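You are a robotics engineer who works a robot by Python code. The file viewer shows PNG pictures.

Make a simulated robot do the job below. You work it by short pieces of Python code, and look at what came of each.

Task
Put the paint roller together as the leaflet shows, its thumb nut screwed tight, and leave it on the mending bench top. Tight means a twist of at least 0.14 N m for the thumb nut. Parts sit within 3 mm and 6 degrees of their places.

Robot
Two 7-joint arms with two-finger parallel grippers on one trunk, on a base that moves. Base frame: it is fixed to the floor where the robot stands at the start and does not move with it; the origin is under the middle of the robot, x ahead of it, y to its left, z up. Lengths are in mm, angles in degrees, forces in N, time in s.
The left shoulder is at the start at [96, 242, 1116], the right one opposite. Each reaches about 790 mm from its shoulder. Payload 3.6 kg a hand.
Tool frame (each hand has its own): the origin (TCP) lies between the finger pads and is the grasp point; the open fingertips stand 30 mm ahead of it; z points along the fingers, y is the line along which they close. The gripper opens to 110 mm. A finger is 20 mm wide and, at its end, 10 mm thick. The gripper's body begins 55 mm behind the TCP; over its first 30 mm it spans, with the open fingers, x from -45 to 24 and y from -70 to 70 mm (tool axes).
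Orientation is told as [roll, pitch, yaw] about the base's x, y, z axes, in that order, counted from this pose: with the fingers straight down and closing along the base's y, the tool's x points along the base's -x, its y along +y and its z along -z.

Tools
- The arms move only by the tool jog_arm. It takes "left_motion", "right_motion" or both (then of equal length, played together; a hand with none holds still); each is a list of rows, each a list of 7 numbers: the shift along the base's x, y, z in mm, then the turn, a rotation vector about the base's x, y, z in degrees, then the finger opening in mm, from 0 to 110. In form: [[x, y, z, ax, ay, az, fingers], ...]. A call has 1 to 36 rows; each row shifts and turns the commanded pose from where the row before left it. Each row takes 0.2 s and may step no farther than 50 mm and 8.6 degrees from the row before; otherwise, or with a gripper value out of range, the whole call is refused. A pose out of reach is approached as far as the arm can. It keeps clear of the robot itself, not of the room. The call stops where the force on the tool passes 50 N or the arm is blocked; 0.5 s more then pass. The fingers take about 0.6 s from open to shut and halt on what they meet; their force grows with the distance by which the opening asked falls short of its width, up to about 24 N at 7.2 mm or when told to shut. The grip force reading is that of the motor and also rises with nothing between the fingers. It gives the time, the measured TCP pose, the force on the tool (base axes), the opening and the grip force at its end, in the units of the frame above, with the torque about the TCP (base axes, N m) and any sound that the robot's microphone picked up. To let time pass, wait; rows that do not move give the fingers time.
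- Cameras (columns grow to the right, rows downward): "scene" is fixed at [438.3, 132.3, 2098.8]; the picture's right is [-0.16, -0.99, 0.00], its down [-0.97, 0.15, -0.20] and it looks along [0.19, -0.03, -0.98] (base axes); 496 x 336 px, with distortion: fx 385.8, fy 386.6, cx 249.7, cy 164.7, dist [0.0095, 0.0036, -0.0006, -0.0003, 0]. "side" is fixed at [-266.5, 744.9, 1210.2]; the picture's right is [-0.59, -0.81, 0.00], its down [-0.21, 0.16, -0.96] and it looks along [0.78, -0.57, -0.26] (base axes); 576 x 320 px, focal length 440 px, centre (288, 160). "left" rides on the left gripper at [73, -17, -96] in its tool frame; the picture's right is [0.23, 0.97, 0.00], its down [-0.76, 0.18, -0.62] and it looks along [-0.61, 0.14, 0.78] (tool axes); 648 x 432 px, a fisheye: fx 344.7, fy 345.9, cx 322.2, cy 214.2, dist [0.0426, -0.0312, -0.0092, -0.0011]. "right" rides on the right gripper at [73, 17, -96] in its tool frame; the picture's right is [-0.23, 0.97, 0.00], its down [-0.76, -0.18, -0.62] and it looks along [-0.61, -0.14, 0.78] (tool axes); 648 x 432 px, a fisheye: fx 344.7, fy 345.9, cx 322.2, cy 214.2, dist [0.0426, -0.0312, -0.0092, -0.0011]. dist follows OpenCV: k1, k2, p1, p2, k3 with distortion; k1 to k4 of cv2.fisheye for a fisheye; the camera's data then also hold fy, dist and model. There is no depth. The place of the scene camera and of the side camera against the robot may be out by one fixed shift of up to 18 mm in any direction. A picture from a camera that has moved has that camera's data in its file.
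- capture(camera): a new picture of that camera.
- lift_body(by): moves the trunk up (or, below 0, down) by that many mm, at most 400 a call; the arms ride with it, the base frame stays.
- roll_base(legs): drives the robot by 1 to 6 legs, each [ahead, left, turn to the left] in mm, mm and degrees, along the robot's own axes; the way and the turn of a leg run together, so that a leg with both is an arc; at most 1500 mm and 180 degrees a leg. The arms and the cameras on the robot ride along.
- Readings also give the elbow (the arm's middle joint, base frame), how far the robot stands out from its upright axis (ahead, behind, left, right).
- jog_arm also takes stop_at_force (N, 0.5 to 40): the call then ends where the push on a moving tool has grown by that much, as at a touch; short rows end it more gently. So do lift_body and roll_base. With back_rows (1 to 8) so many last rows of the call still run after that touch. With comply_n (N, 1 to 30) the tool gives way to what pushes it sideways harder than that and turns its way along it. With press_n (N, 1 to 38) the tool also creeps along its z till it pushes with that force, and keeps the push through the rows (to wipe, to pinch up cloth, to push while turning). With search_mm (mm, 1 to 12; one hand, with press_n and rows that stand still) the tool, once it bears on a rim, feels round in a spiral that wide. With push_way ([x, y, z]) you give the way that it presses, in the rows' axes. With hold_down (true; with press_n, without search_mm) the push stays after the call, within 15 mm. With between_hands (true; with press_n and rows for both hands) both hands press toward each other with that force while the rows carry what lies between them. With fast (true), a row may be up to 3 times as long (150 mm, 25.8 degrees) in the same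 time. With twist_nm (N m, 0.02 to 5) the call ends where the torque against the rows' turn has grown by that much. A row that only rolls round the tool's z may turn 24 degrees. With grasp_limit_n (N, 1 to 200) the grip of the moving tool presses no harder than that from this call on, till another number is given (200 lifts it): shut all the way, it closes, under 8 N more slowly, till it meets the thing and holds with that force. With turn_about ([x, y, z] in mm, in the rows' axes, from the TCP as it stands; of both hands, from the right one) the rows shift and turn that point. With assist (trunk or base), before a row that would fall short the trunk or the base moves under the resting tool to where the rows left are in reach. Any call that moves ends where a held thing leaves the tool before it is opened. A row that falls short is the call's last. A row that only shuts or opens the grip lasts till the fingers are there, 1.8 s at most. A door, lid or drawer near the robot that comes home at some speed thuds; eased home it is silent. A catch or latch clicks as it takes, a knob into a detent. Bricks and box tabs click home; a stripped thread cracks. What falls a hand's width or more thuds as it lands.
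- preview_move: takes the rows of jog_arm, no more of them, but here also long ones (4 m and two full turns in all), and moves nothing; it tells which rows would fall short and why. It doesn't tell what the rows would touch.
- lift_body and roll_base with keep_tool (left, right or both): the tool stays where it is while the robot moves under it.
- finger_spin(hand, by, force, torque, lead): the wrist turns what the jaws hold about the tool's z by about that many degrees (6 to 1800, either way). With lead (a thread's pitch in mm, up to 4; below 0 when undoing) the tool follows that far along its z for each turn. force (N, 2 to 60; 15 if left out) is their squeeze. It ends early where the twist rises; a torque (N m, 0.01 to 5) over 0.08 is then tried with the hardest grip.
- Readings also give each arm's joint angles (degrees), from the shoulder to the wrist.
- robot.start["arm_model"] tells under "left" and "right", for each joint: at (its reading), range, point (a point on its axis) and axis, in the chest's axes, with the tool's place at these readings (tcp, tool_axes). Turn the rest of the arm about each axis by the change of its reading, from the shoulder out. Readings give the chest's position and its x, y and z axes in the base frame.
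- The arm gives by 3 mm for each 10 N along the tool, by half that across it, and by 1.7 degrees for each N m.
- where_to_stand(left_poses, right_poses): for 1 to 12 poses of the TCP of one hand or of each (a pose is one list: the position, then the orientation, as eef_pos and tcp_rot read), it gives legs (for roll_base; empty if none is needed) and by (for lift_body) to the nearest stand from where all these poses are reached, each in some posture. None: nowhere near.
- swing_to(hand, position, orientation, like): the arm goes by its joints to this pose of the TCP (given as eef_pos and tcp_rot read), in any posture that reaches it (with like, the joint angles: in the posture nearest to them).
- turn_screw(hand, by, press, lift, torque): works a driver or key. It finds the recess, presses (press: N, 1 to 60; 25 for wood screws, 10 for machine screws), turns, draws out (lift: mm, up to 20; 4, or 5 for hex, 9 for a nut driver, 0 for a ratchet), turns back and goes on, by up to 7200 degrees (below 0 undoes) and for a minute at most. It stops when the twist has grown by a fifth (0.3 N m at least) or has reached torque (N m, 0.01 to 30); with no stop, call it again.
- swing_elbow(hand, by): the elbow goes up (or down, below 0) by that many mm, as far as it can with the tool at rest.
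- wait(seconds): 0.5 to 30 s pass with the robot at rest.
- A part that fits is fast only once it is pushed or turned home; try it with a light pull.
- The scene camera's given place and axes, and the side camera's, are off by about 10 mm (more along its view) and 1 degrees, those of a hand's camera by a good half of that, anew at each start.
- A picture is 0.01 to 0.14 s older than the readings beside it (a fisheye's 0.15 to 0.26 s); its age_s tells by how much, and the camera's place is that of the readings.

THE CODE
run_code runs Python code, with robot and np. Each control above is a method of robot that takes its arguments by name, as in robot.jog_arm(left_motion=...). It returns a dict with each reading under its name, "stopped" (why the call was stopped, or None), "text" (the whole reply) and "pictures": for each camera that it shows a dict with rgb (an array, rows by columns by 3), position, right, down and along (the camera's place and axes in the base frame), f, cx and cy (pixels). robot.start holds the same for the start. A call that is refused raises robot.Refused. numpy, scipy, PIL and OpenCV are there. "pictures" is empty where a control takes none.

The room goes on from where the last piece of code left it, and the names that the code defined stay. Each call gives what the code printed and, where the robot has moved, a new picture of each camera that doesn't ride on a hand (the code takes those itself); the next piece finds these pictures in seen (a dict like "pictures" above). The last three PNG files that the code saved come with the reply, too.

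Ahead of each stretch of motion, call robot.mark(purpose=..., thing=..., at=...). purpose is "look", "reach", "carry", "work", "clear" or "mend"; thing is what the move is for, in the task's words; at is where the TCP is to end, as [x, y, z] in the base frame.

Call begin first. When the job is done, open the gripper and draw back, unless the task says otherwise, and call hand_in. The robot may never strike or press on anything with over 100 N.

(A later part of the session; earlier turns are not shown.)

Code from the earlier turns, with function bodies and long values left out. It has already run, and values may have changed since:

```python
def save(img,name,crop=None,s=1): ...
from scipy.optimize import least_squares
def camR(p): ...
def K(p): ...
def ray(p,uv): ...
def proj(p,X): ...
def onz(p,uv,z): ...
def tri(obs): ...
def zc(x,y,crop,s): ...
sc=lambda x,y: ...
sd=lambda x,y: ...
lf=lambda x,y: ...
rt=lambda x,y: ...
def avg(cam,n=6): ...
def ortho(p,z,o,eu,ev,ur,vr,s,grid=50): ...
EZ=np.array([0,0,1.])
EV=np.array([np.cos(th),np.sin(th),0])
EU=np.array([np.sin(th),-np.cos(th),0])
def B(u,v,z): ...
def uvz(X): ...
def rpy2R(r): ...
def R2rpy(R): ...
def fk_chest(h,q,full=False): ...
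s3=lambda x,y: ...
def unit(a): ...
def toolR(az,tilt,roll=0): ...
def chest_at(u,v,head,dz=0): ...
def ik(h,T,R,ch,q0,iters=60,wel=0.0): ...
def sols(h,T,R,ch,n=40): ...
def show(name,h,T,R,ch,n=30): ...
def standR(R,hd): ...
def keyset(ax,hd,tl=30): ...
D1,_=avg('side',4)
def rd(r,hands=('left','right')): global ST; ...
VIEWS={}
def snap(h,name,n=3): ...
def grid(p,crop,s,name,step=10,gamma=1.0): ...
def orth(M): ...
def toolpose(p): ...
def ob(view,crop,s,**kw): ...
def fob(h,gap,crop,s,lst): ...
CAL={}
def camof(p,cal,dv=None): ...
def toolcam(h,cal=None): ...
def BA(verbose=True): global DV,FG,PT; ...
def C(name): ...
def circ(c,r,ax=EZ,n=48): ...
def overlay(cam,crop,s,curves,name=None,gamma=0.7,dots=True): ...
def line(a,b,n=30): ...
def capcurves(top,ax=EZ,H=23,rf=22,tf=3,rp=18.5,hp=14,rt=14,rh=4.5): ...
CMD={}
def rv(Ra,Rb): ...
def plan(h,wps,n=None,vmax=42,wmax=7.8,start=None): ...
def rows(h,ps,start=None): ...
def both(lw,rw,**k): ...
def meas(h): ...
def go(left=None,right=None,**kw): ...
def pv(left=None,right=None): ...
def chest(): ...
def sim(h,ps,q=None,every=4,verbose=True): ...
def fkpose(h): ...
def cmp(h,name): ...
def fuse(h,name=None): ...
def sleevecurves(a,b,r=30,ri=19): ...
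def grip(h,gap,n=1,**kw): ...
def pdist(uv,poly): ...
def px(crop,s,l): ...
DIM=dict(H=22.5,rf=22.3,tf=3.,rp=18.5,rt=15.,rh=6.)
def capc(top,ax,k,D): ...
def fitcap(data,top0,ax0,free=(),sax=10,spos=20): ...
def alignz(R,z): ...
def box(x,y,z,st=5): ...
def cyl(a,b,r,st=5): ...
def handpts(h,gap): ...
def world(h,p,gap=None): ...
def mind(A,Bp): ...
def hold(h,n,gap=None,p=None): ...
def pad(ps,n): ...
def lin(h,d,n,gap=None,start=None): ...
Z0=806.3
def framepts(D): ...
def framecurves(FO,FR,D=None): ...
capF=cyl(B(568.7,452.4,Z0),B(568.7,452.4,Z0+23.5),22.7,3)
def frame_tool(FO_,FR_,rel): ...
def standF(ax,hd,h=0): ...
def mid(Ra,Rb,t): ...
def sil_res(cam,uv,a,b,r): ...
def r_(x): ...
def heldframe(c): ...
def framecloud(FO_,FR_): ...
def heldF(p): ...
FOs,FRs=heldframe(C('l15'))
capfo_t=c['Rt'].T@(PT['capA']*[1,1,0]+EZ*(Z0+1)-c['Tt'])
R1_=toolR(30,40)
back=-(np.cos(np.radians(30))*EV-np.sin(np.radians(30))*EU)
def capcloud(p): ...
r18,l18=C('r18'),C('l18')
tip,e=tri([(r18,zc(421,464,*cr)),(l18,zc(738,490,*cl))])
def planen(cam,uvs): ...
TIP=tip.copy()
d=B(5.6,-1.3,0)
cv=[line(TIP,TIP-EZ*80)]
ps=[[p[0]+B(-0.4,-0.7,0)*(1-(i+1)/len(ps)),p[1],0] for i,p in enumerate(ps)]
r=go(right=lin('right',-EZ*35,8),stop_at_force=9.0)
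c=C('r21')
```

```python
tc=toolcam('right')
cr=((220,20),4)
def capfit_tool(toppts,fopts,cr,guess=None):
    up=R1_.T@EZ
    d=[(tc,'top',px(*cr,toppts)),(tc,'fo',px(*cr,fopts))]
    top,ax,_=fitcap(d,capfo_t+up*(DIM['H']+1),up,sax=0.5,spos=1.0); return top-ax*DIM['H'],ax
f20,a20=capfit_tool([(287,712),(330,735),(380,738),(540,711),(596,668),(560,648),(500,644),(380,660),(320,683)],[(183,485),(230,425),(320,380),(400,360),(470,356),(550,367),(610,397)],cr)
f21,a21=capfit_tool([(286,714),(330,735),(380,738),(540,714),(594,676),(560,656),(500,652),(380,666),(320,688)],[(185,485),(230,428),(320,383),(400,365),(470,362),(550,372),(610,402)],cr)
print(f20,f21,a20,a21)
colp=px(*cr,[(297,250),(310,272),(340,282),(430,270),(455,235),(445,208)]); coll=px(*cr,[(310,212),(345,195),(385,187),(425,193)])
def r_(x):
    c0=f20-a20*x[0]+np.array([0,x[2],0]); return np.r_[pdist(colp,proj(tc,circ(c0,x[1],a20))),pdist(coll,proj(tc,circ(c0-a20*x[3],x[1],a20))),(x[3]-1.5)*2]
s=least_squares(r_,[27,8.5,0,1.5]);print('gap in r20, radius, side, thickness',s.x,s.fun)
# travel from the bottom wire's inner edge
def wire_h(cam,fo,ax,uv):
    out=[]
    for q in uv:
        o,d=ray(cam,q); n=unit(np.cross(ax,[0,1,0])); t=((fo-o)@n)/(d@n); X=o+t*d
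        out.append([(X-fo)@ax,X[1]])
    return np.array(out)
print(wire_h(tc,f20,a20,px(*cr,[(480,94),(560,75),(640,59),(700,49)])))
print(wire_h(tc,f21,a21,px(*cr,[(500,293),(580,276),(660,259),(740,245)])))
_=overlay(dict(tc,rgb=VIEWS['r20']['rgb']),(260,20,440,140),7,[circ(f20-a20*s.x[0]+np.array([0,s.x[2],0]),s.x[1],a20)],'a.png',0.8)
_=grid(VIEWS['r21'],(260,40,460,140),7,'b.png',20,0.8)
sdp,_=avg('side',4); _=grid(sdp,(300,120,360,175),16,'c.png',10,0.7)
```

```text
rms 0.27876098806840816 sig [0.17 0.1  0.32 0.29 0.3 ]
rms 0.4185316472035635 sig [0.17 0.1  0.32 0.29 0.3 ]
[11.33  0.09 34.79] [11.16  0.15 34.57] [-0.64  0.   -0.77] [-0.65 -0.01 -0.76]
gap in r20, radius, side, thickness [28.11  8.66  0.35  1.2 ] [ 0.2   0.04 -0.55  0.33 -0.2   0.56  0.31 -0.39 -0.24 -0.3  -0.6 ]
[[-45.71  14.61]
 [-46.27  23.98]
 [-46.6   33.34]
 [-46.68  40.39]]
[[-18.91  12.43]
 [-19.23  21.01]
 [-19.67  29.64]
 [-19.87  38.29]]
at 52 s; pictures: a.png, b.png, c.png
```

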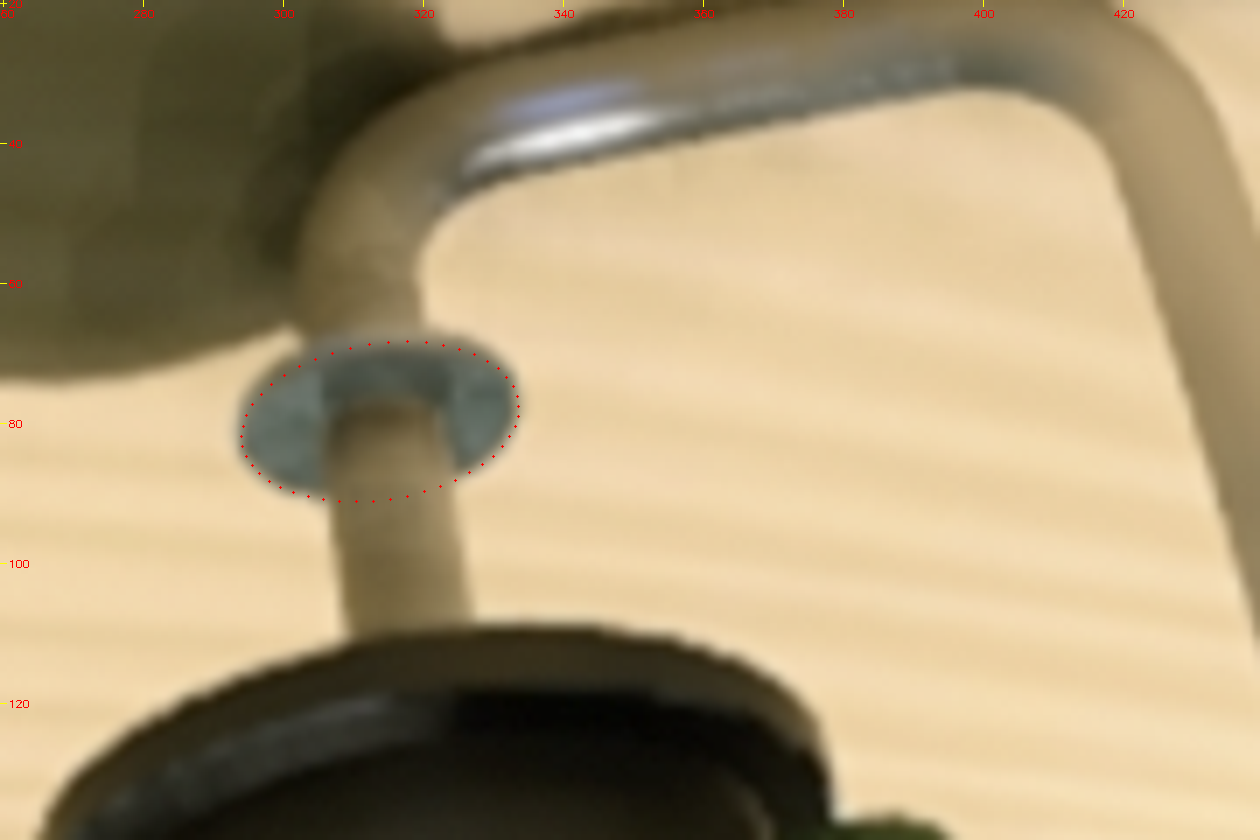

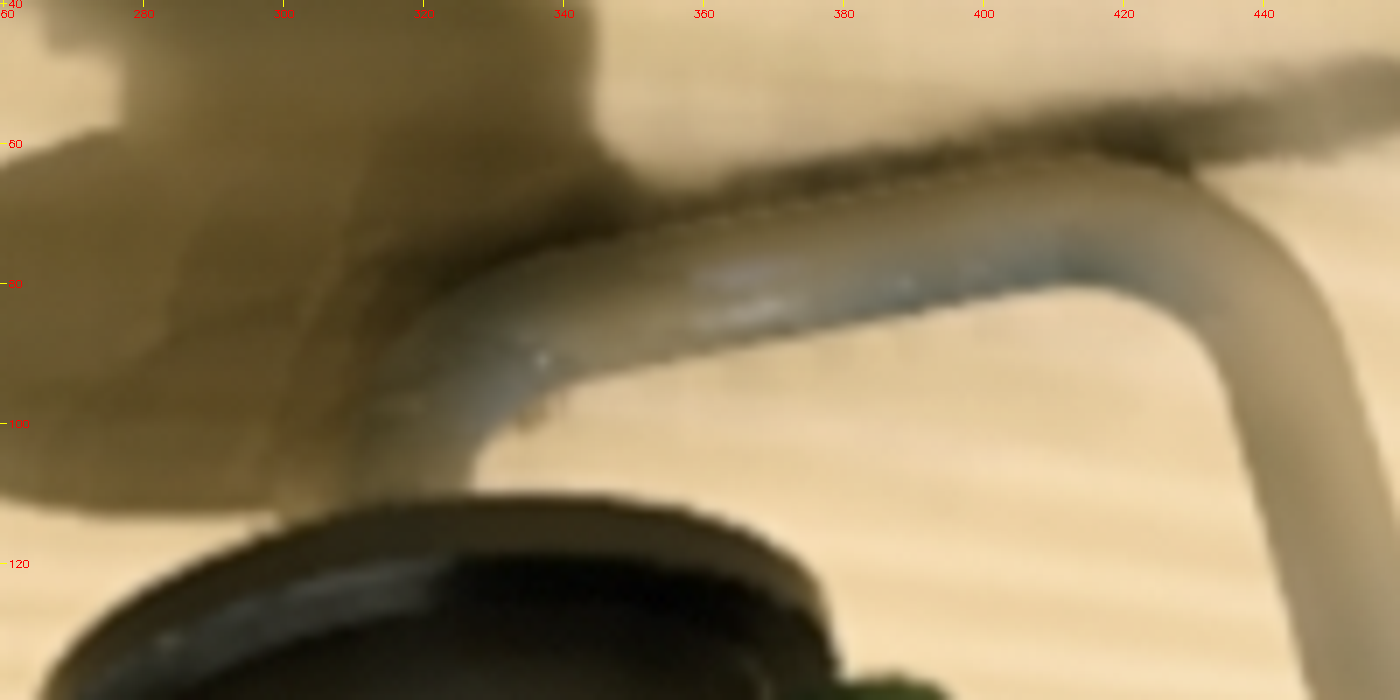

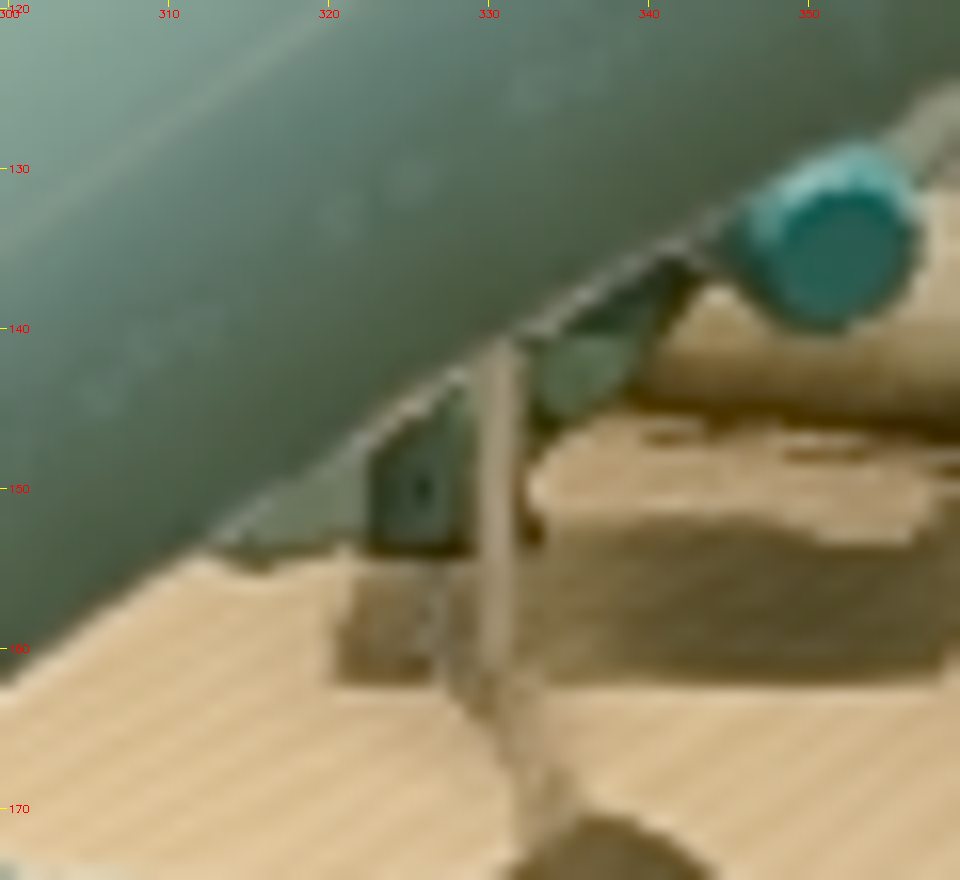

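```python
AXP=B(503.9,577.2,0)
FOs=AXP+EZ*832; FC=framecloud(FOs,FRs); cap1=cyl(AXP+EZ*833,AXP+EZ*856.5,22.7,3)
# sleeve pose from silhouettes
ss=[(C('r2'),px((0,0),2,[(200,244),(250,308),(300,368),(385,150),(440,222),(640,503),(700,598)])),
(C('r8'),px((0,0),2,[(565,72),(620,180),(690,300),(752,30),(770,150),(783,255)])),
(C('r15'),px((0,0),2,[(390,393),(440,405),(570,433),(670,454)])),
(C('r1'),px((290,40),4,[(500,425),(640,610),(770,790),(660,310)]))]
def r_(x): return np.concatenate([sil_res(c,uv,B(x[0],463,x[1]),B(x[2],692,x[3]),x[4]) for c,uv in ss]+[[(x[1]-x[3])*2]])
s=least_squares(r_,[722,836,721,836,29],loss='soft_l1');print(s.x,s.fun)
ep=[(C('r15'),px((50,0),4,[(603,418),(540,455),(490,530),(470,610),(490,680),(540,702),(600,675),(655,600),(677,520),(660,450)]))]
def r2_(x): return np.concatenate([pdist(uv,proj(c,circ(B(x[0],x[1],x[2]),19,EV))) for c,uv in ep+[(C('r1'),px((290,40),4,[(497,365),(520,385),(570,362),(608,310),(590,283),(540,302)]))]])
s2=least_squares(r2_,[722,463,836]);print(s2.x,np.abs(s2.fun).mean())
SA=B(s.x[0],s2.x[1],s.x[1]); SB=B(s.x[2],s2.x[1]+230,s.x[3]); SR=s.x[4]
sleeve=cyl(SA,SB,SR,4)
_=overlay(C('r15'),(140,70,400,250),4,sleevecurves(SA,SB,SR,19),'a.png')
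_=overlay(C('r8'),(240,0,420,180),5,sleevecurves(SA,SB,SR,19),'b.png')
```

```text
[720.52 836.23 724.18 836.18  28.89] [-0.38 -0.31 -0.35 -1.37 -0.01  0.86 -2.   -0.74  0.83 -1.5   1.14  0.57 -0.3   0.1   0.33  0.07 -0.37  1.37  1.17  0.03  0.14  0.09]
[720.36 462.9  836.49] 1.249774901419007
at 52 s; pictures: a.png, b.png
```

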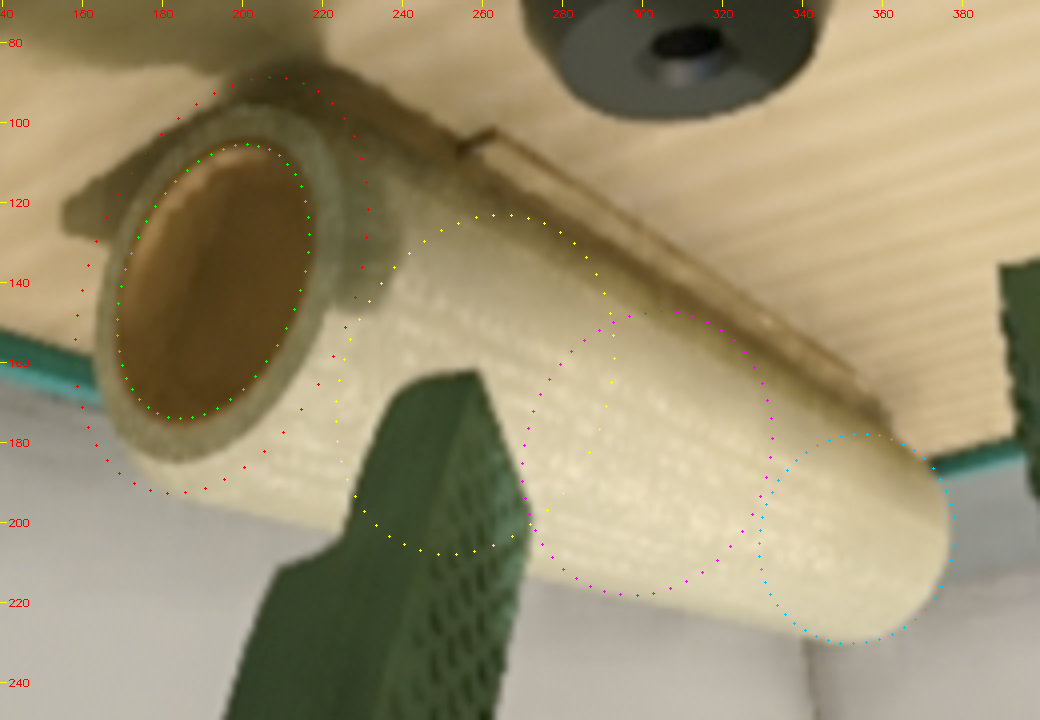

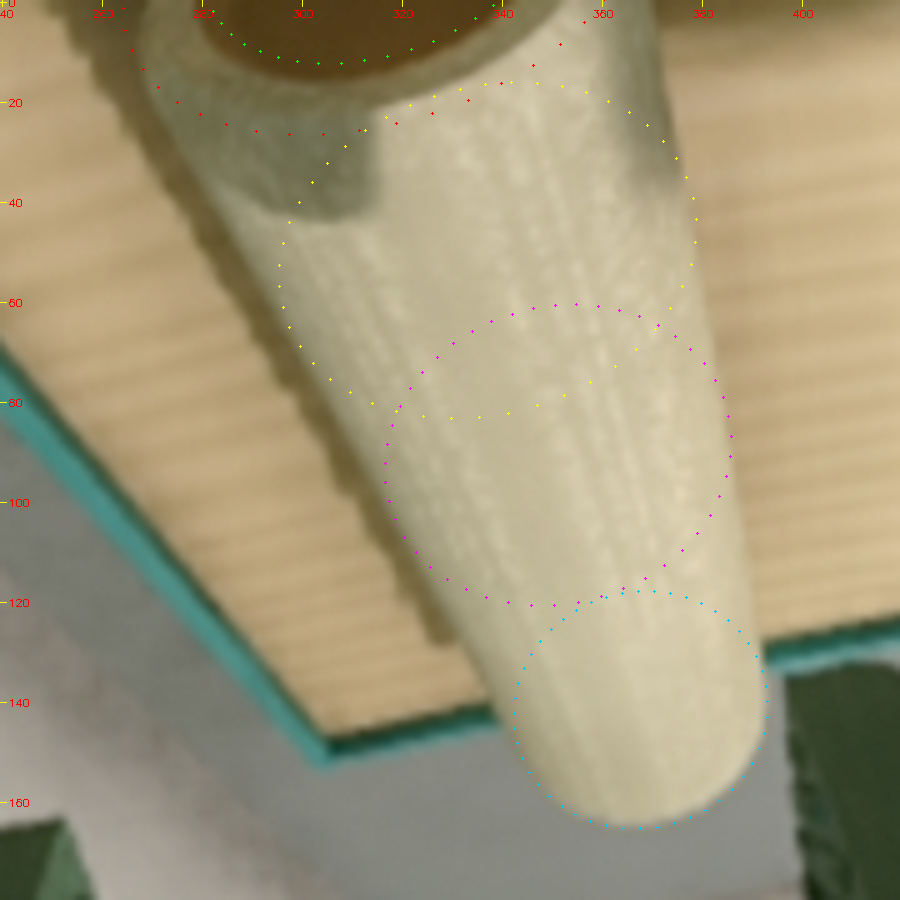

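```python
fuse('right','r21'); cR=CMD['right']; o=[cR[0],cR[1],47]
sd_=unit(SB-SA); azS=-np.degrees(np.arctan2(uvz(sd_)[0],uvz(sd_)[1])); RS=toolR(azS,0)
GS=SA+sd_*122; TS=GS+EZ*12
pr=plan('right',[[cR[0]+back*45+EZ*22,cR[1],48],[B(650,540,935),mid(cR[1],RS,0.65),75],[TS+EZ*70,RS,84]],start=o)
LH=world('left',CMD['left'],31)
for nm,ob_ in (('frame',FC),('cap1',cap1),('capF',capF),('sleeve',sleeve)):
    print(nm,[round(mind(world('right',b),ob_)) for b in pr])
dn=plan('right',[[TS,RS,80]],start=pr[-1],vmax=22)
pv(right=pr+dn); q,*_=sim('right',pr+dn)
SREL=(RS.T@(SA-TS),RS.T@(SB-TS))
def slc(p): return cyl(p[0]+p[1]@SREL[0],p[0]+p[1]@SREL[1],29,5)
for az in (25,40):
    RV=toolR(az,90); TV=TIP+EZ*25-RV@SREL[0]; bk=-RV[:,2]
    ca=plan('right',[[TS+EZ*50,RS,0],[B(640,540,1130),mid(RS,RV,0.62),0],[TV+bk*45+EU*15-EZ*5,mid(RS,RV,0.95),0],[TV,RV,0]],start=[TS,RS,0])
    lo=lin('right',-EZ*272,10,start=ca[-1])
    print('az',az,len(ca),uvz(TV)); print(' sleeve low',[round(slc(b)[:,2].min()-Z0) for b in ca]); print(' sleeve-frame',[round(mind(slc(b),FC)) for b in ca])
    print(' hand-frame',[round(mind(world('right',b,74),FC)) for b in lo],'left',round(mind(world('right',lo[-1],74),LH)),'capF',round(mind(world('right',lo[-1],74),capF)))
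    sim('right',ca+lo,q)
```

```text
frame [8, 23, 39, 47, 61, 76, 92, 119, 139, 145]
cap1 [2, 13, 31, 46, 64, 83, 103, 125, 139, 144]
capF [53, 65, 72, 73, 81, 91, 103, 125, 143, 149]
sleeve [106, 102, 97, 91, 70, 49, 37, 33, 36, 38]
every row is in reach
    3 [  67   34  -51  108   95 -100   38] [722 192 975] err 0.0 dq 8
    7 [  88   25  -63   68  113 -123   47] [ 709  265 1057] err 0.001 dq 16
    11 [  90   17  -64   47  108 -121   39] [ 677  300 1065] err 0.001 dq 2
    15 [  86   15  -65   44  101 -112   32] [ 669  300 1041] err 0.0 dq 1
az 25 16 [ 508.74  566.22 1231.13]
 sleeve low [10, 36, 64, 85, 104, 124, 144, 164, 185, 208, 236, 264, 287, 299, 302, 303]
 sleeve-frame [186, 186, 185, 180, 170, 158, 142, 126, 115, 106, 93, 74, 48, 24, 24, 24]
 hand-frame [102, 88, 64, 43, 33, 33, 33, 33, 32, 14] left 99 capF 26
    3 [  90   26  -60   66  110 -116   41] [ 715  261 1068] err 0.001 dq 11
    7 [ 85  40 -44  98 108 -98  39] [ 755  190 1061] err 0.0 dq 7
    11 [ 79  38 -30 116  96 -77  37] [ 750  189 1039] err 0.0 dq 5
    15 [ 75  23 -31 117  74 -65  34] [ 701  251 1005] err 0.0 dq 2
    19 [ 57  25 -32 121  65 -53  22] [684 201 928] err 0.0 dq 4
    23 [ 43  28 -36 118  62 -36   4] [665 147 883] err 0.0 dq 5
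    25 [ 39  30 -40 113  63 -25  -7] [663 127 876] err 0.0 dq 6
az 40 16 [ 511.37  567.9  1231.13]
 sleeve low [10, 37, 66, 87, 107, 126, 145, 165, 186, 209, 237, 265, 288, 299, 302, 303]
 sleeve-frame [186, 186, 185, 179, 168, 154, 137, 121, 112, 105, 96, 79, 52, 24, 24, 24]
 hand-frame [102, 88, 63, 42, 33, 33, 33, 33, 33, 16] left 106 capF 26
    3 [  90   26  -59   65  112 -117   38] [ 715  261 1069] err 0.001 dq 10
    7 [  84   39  -42   93  116 -100   31] [ 752  194 1057] err 0.0 dq 5
    11 [ 77  35 -25 105 113 -81  19] [ 741  203 1029] err 0.0 dq 5
    15 [ 74  19 -24 107  99 -67  11] [688 261 997] err 0.0 dq 2
    19 [ 56  20 -23 111  97 -62  -4] [666 217 921] err 0.0 dq 4
    23 [ 41  18 -23 108 101 -57 -25] [631 172 868] err 0.0 dq 6
    25 [ 36  17 -22 103 104 -57 -37] [612 155 850] err 0.0 dq 6
at 52 s; pictures: scene, side
```

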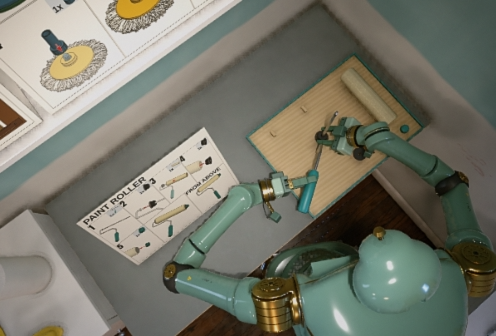

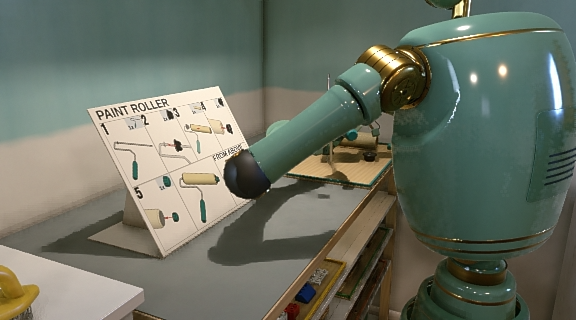

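```python
robot.mark(purpose='clear',thing='end cap',at=list(cR[0]+back*45+EZ*22))
r=grip('right',47)
snap('right','r22')
robot.mark(purpose='reach',thing='roller sleeve',at=list(TS))
r=go(right=pr); rd(r,['left'])
snap('right','r23');cmp('right','r23')
_=overlay(C('r23'),(0,0,648,330),2,sleevecurves(SA,SB,SR,19)+[PT['tFR'],PT['tFL']],'a.png')
_=grid(VIEWS['r22'],(220,20,440,260),4,'b.png',20,0.6)
```

```text
t 52.1 stopped None
  right uvz [512.18 561.81 866.  ] rot [-0.5, -39.8, 60.1] F [-0.53  0.88  0.9 ] M [ 0.01 -0.    0.02] gap 46.5 grip 0.1
     q [56.8, 25.4, -50.6, 104.9, 78.2, -85.2, 22.3] elbow [678. 203. 926.]
  TEXT ["right joints allow a turn about the tool's z of: [160.0, -200.0]"]
   right rows 1 err [ 0.65 -1.49 -1.14] [-0.12 -0.06 -0.03]
t 55.5 stopped None
  right uvz [720.64 585.72 917.5 ] rot [0.0, 0.1, 28.9] F [ 0.47  0.42 -1.  ] M [ 0.   -0.01  0.02] gap 83.8 grip 0.1
     q [91.8, 16.4, -64.3, 46.8, 109.7, -123.1, 40.1] elbow [ 676.  301. 1073.]
  TEXT ["right joints allow a turn about the tool's z of: [140.0, -210.0]"]
   right rows 10 err [-1.82  0.84 -0.7 ] [-0.1   0.   -0.04]
t 55.5 stopped None
  left uvz [337.84 491.67 950.  ] rot [-90.0, 0.1, 4.2] F [-0.1  -0.17 -1.8 ] M [0.05 0.01 0.02] gap 31.4 grip 24.5
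     q [35.0, 56.1, -45.5, 124.6, 148.3, -38.0, 16.8] elbow [-114.  512.  948.]
reading [720.64 585.72 917.5 ] cam [721.77 586.53 919.02] fk [722.08 585.7  917.46] cmd [722.46 584.89 918.2 ] BA [721.2  586.13 918.26]
at 55 s; pictures: scene, side, a.png, b.png
```

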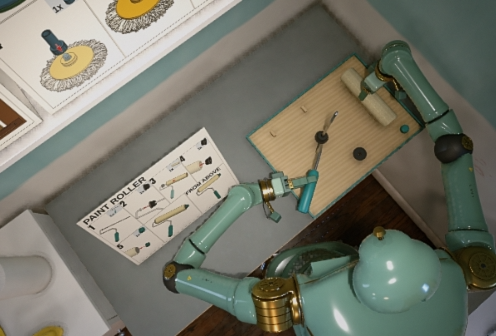

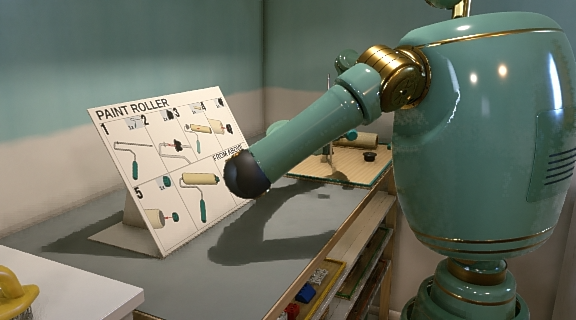

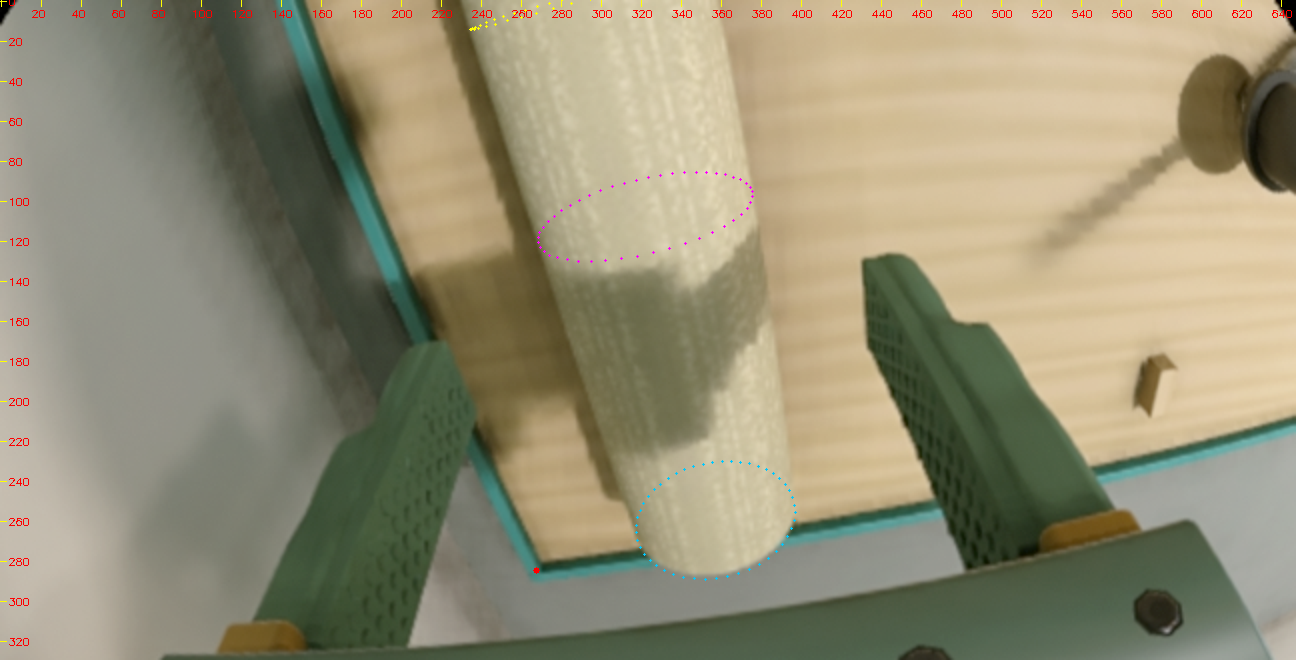

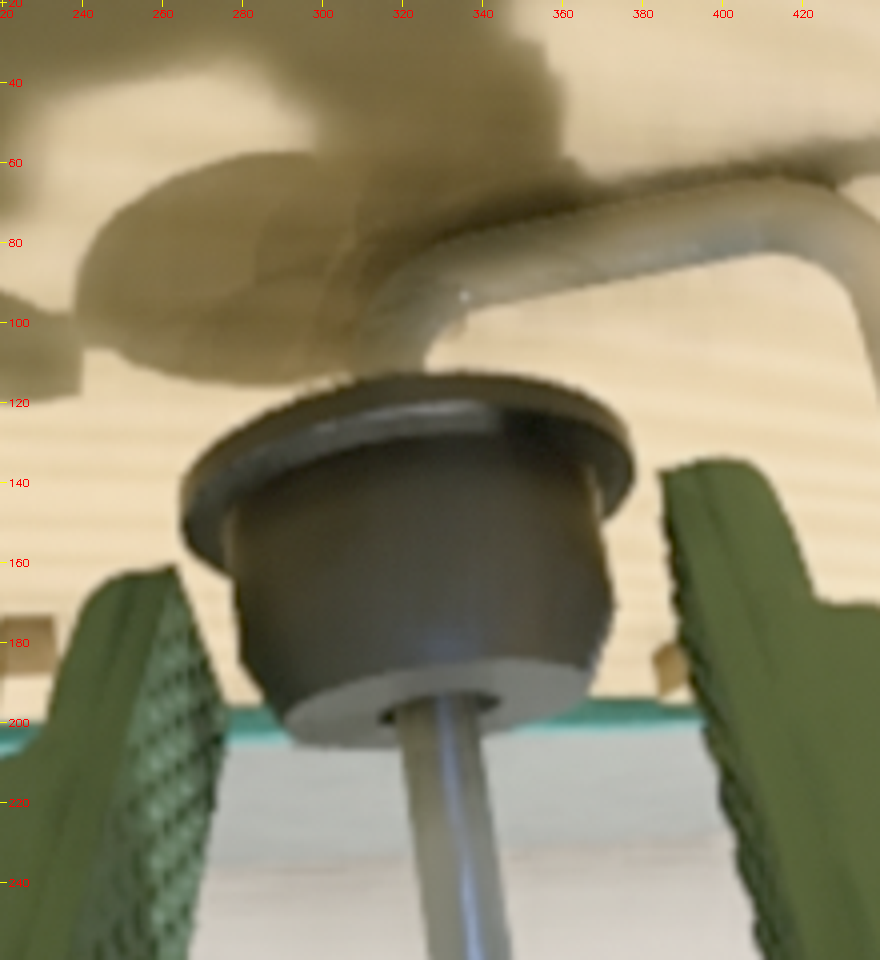

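```python
fuse('right','r23')
r=go(right=plan('right',[[TS+EU*-0.3,RS,72]],vmax=22))
snap('right','r24');cmp('right','r24')
r=grip('right',0)
snap('right','r25');cmp('right','r25')
_=overlay(C('r25'),(0,0,648,330),2,sleevecurves(SA,SB,SR,19)+[PT['tFR'],PT['tFL']],'a.png')
```

```text
t 57.2 stopped None
  right uvz [724.9  584.31 845.7 ] rot [0.0, 0.2, 29.0] F [ 0.99  0.12 -0.7 ] M [0.01 0.   0.  ] gap 71.7 grip 0.0
     q [85.3, 15.2, -64.4, 43.3, 100.5, -112.4, 31.8] elbow [ 666.  300. 1040.]
  TEXT ["right joints allow a turn about the tool's z of: [140.0, -200.0]"]
   right rows 6 err [ 2.74 -0.57 -2.5 ] [-0.2   0.    0.06]
reading [724.9  584.31 845.7 ] cam [725.64 585.14 847.3 ] fk [724.35 583.61 844.82] cmd [722.16 584.89 848.2 ] BA [725.27 584.73 846.5 ]
t 58.2 stopped None
  right uvz [724.07 583.87 845.2 ] rot [-0.1, 0.1, 29.0] F [0.06 0.31 2.7 ] M [-0.04 -0.02  0.07] gap 57.0 grip 24.0
     q [85.3, 15.2, -64.4, 43.6, 100.4, -112.3, 32.0] elbow [ 670.  298. 1041.]
  TEXT ["right joints allow a turn about the tool's z of: [140.0, -200.0]"]
   right rows 1 err [ 1.91 -1.02 -3.  ] [-0.1  -0.1   0.06]
reading [724.07 583.87 845.2 ] cam [723.37 586.17 846.77] fk [723.19 584.33 845.69] cmd [722.16 584.89 848.2 ] BA [723.72 585.02 845.99]
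at 58 s; pictures: scene, side, a.png
```

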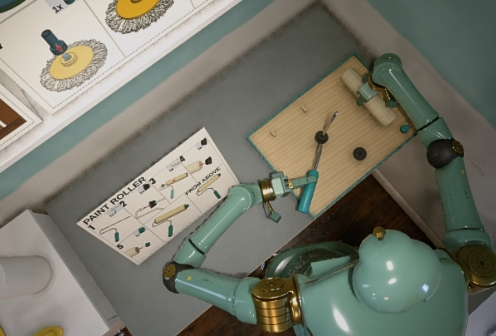

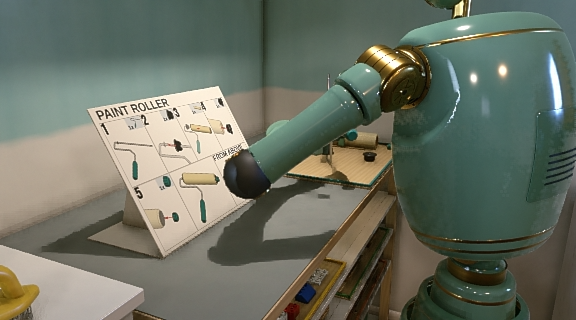

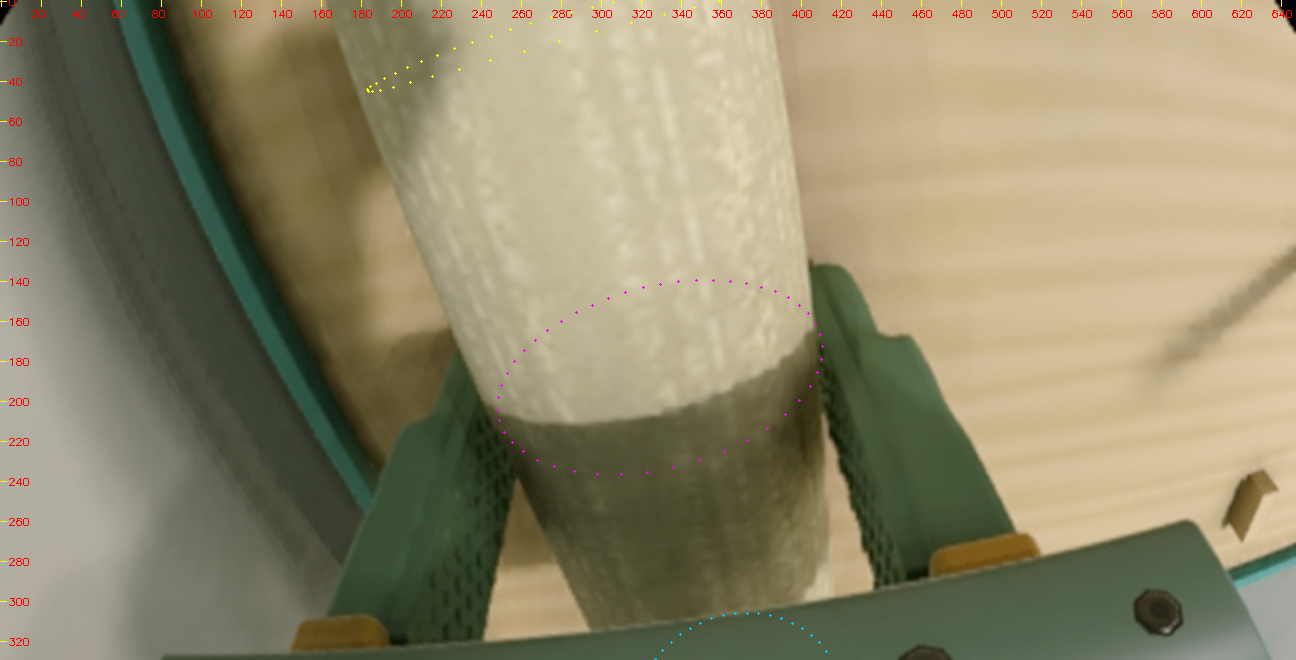

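```python
fuse('right','r25'); cR=CMD['right']
SREL=(np.array([122,0,9.6]),np.array([-109,0,9.6]))
RV=toolR(30,90); TV=TIP+EZ*25-RV@SREL[0]; bk=-RV[:,2]
ca=plan('right',[[cR[0]+EZ*50,cR[1],0],[B(640,540,1130),mid(cR[1],RV,0.62),0],[TV+bk*45+EU*15-EZ*5,mid(cR[1],RV,0.95),0],[TV,RV,0]])
print([round(mind(slc(b),FC)) for b in ca]); pv(right=ca)
robot.mark(purpose='carry',thing='roller sleeve',at=list(TV))
r=go(right=ca)
snap('right','r26');snap('left','l26');cmp('right','r26')
c=C('r26'); a_,b_=[c['Tt']+c['Rt']@x for x in SREL]; print(uvz(a_),uvz(b_))
cv=sleevecurves(a_,b_,29,19)+[circ(a_,23.5)]+[line(TIP,TIP-EZ*50)]
_=overlay(c,(0,0,648,330),2,cv,'a.png');_=overlay(C('l26'),(0,150,200,290),6,cv,'b.png')
```

```text
[187, 187, 186, 181, 171, 157, 141, 126, 115, 107, 95, 76, 49, 24, 24, 24]
every row is in reach
t 61.8 stopped None
  right uvz [ 506.57  567.1  1230.6 ] rot [-161.5, -89.7, -138.6] F [ 1.12 -0.06 -0.9 ] M [ 0.01 -0.02 -0.01] gap 57.0 grip 24.5
     q [72.1, 19.1, -25.6, 114.3, 81.9, -67.6, 24.6] elbow [687. 263. 991.]
  TEXT ["right joints allow a turn about the tool's z of: [150.0, -200.0]"]
   right rows 16 err [-1.91 -1.66 -0.53] [0.29 0.06 0.05]
reading [ 506.57  567.1  1230.6 ] cam [ 507.29  568.94 1232.13] fk [ 507.77  567.39 1230.83] cmd [ 508.48  568.76 1231.13] BA [ 506.93  568.02 1231.37]
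[ 501.92  576.97 1109.42] [ 502.32  575.77 1340.42]
at 62 s; pictures: scene, side, a.png, b.png
```

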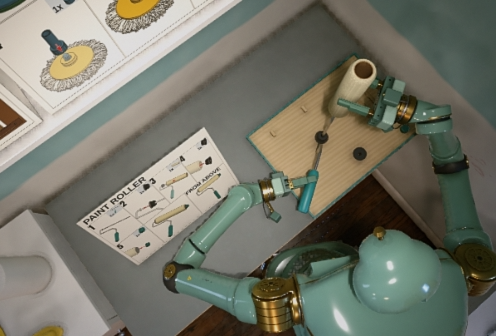

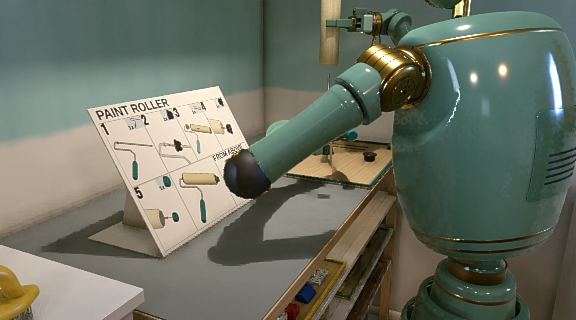

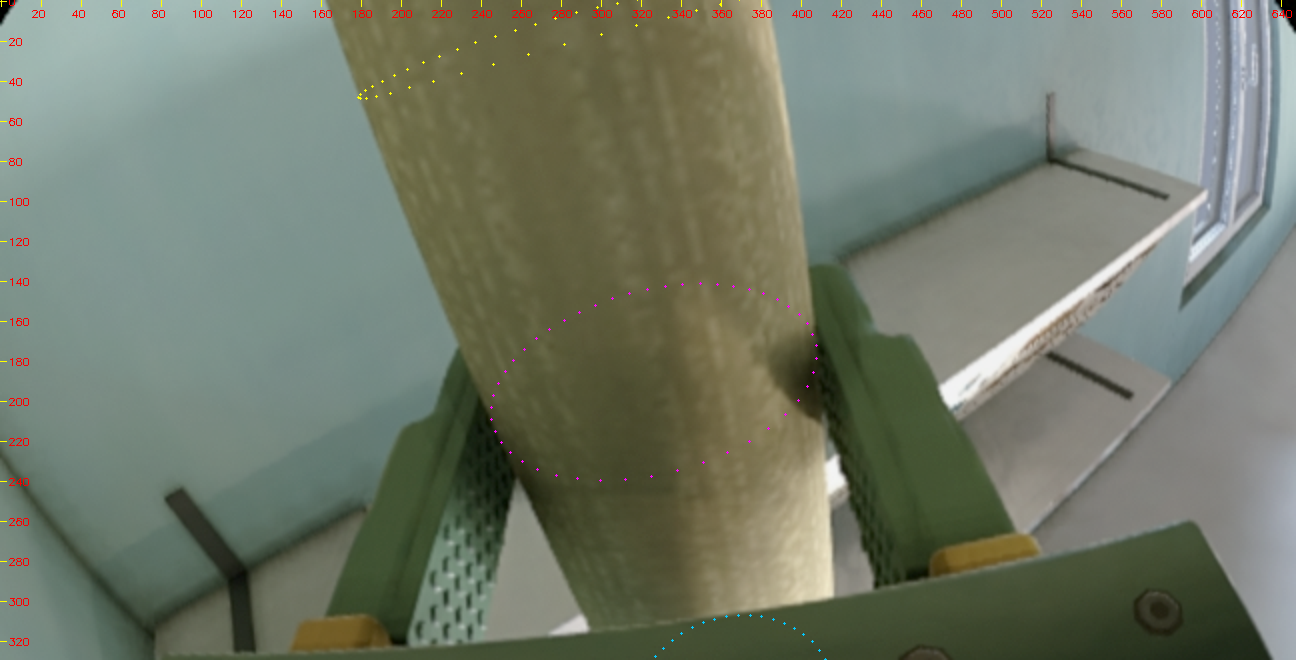

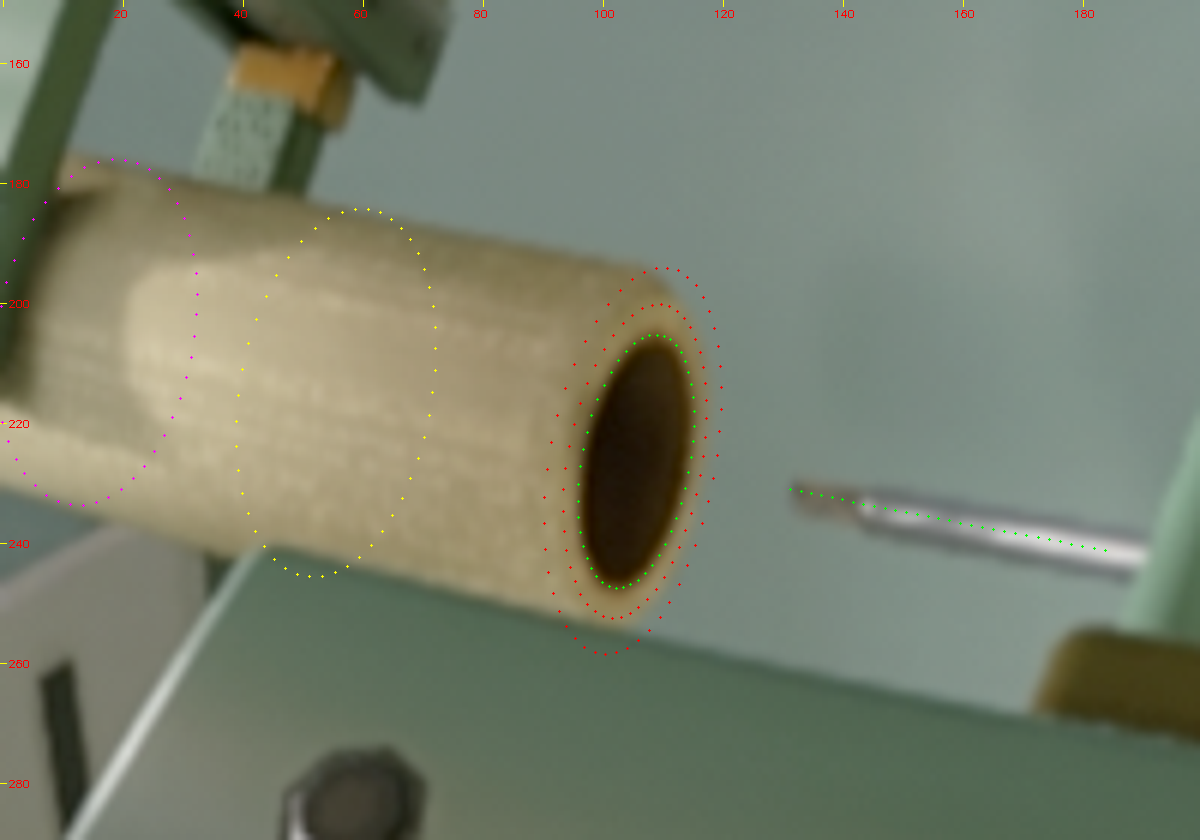

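```python
fuse('right','r26'); cR=CMD['right']
RV=toolR(30,90); TL=B(503.6,577.4,866)-RV@SREL[0]
ps=plan('right',[[TL+EZ*215,RV,0],[TL,RV,0]],vmax=26)
robot.mark(purpose='work',thing='roller sleeve onto the axle and cap',at=list(TL-EZ*29))
r=go(right=ps); rd(r,['left'])
snap('right','r27');snap('left','l27');cmp('right','r27')
c=C('r27'); a_,b_=[c['Tt']+c['Rt']@x for x in SREL]; print(uvz(a_),uvz(b_),uvz(fkpose('right')[0]+c['Rt']@SREL[0]))
cv=sleevecurves(a_,b_,29,19)+[circ(a_,23.5)]+[circ(AXP+EZ*833,22.7)]
_=overlay(C('l27'),(100,150,480,320),3,cv,'b.png')
sdp,_=avg('side',4); _=overlay(camof(dict(D1,rgb=sdp['rgb']),CAL),(300,60,360,175),9,cv,'c.png')
```

```text
t 64.3 stopped None
  right uvz [510.33 568.63 989.4 ] rot [92.9, -89.6, -32.8] F [-0.61  0.35 -0.5 ] M [-0.01  0.   -0.01] gap 57.0 grip 24.1
     q [36.5, 20.5, -26.9, 112.5, 82.5, -44.4, -18.9] elbow [629. 147. 858.]
  TEXT ["right joints allow a turn about the tool's z of: [190.0, -350.0]"]
   right rows 11 err [ 1.93 -0.45  1.4 ] [-0.18  0.36  0.25]
t 64.3 stopped None
  left uvz [337.76 491.72 950.  ] rot [-90.0, 0.1, 4.2] F [ 0.86  0.09 -2.7 ] M [0. 0. 0.] gap 31.4 grip 24.0
     q [35.0, 56.1, -45.5, 124.6, 148.3, -38.0, 16.8] elbow [-117.  512.  950.]
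reading [510.33 568.63 989.4 ] cam [509.13 569.17 991.33] fk [509.04 569.26 990.77] cmd [508.4  569.09 988.  ] BA [509.73 568.9  990.37]
[504.08 576.81 868.38] [ 505.62  577.53 1099.37] [503.38 577.17 868.78]
at 64 s; pictures: scene, side, b.png, c.png
```

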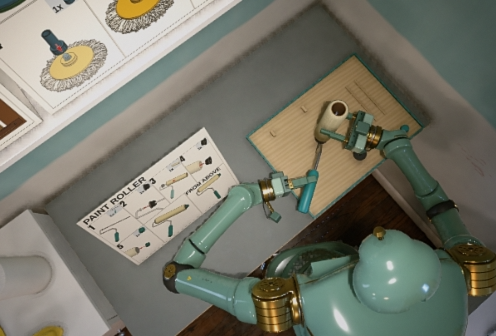

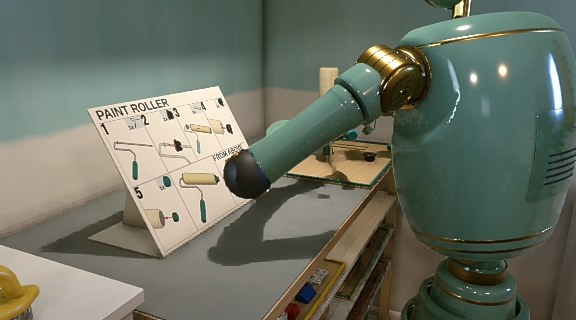

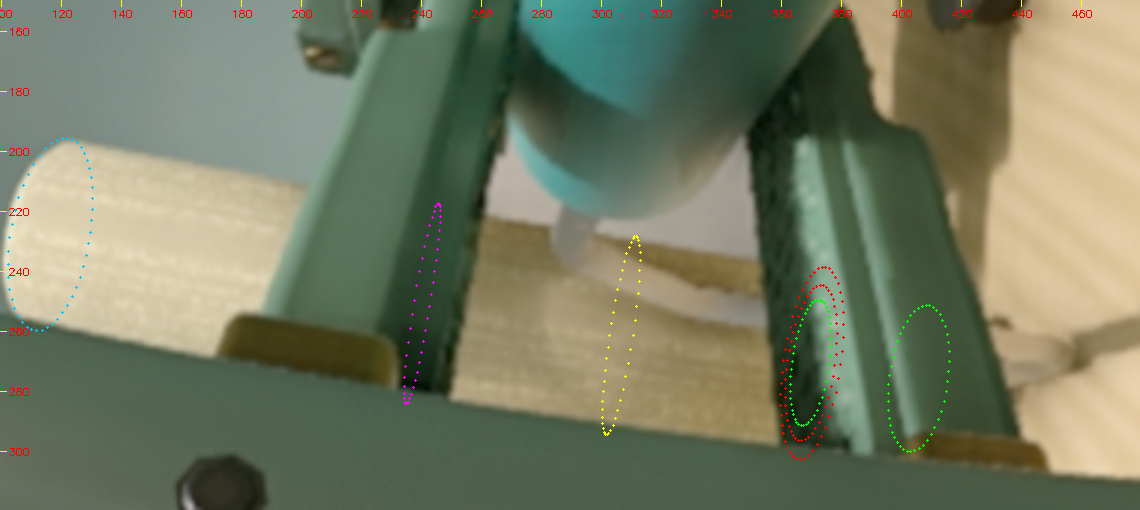

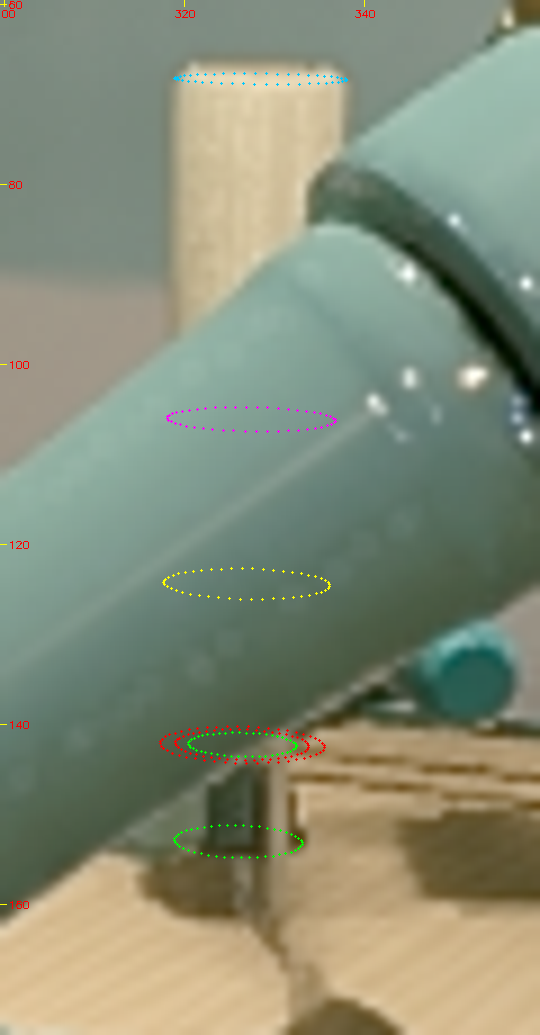

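```python
fuse('right','r27')
r=go(right=lin('right',B(-0.2,0.2,-42),10),stop_at_force=18.0); rd(r,['left'])
snap('right','r28');snap('left','l28');cmp('right','r28')
c=C('r28'); a_,b_=[c['Tt']+c['Rt']@x for x in SREL]; print(uvz(a_),uvz(b_),uvz(fkpose('right')[0]+c['Rt']@SREL[0]))
cv=sleevecurves(a_,b_,29,19)+[circ(a_,23.5)]+[circ(AXP+EZ*833,22.7),line(TIP,TIP-EZ*13,5)]
_=overlay(C('l28'),(100,150,480,320),3,cv,'b.png')
sdp,_=avg('side',4); _=overlay(camof(dict(D1,rgb=sdp['rgb']),CAL),(300,60,360,175),9,cv,'c.png')
_=overlay(c,(0,0,648,330),2,cv,'a.png')
```

```text
t 66.2 stopped stopped in row 7 (right hand): the force on the tool changed by as much as was asked; the commanded pose now lies on the row's line, as far along as the tool got
  right uvz [509.99 569.64 974.2 ] rot [84.1, -89.6, -24.1] F [ 0.3  -0.29 -0.8 ] M [ 0.   -0.01  0.  ] gap 57.0 grip 23.7
     q [35.4, 20.6, -27.6, 110.9, 84.0, -42.6, -22.9] elbow [626. 142. 855.]
  TEXT ["right joints allow a turn about the tool's z of: [190.0, -350.0]", "stopped in row 7 (right hand): the force on the tool changed by as much as was asked; the commanded pose now lies on the row's line, as far along as the tool got"]
   right rows 10 err [ 0.69  0.42 25.7 ] [-0.06 -0.06 -0.12]
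t 66.2 stopped stopped in row 7 (right hand): the force on the tool changed by as much as was asked; the commanded pose now lies on the row's line, as far along as the tool got
  left uvz [338.   491.35 949.8 ] rot [-89.7, -0.3, 4.1] F [ 0.12 -0.19 -1.5 ] M [ 0.02 -0.07  0.  ] gap 31.4 grip 24.4
     q [35.4, 56.2, -45.8, 124.7, 147.8, -37.9, 17.0] elbow [-117.  514.  948.]
reading [509.99 569.64 974.2 ] cam [509.45 571.1  976.22] fk [508.74 570.79 975.38] cmd [509.99 569.64 974.2 ] BA [509.72 570.37 975.21]
[504.19 578.17 853.21] [ 505.5  579.1 1084.2] [503.21 578.58 853.37]
at 66 s; pictures: scene, side, b.png, c.png, a.png
```

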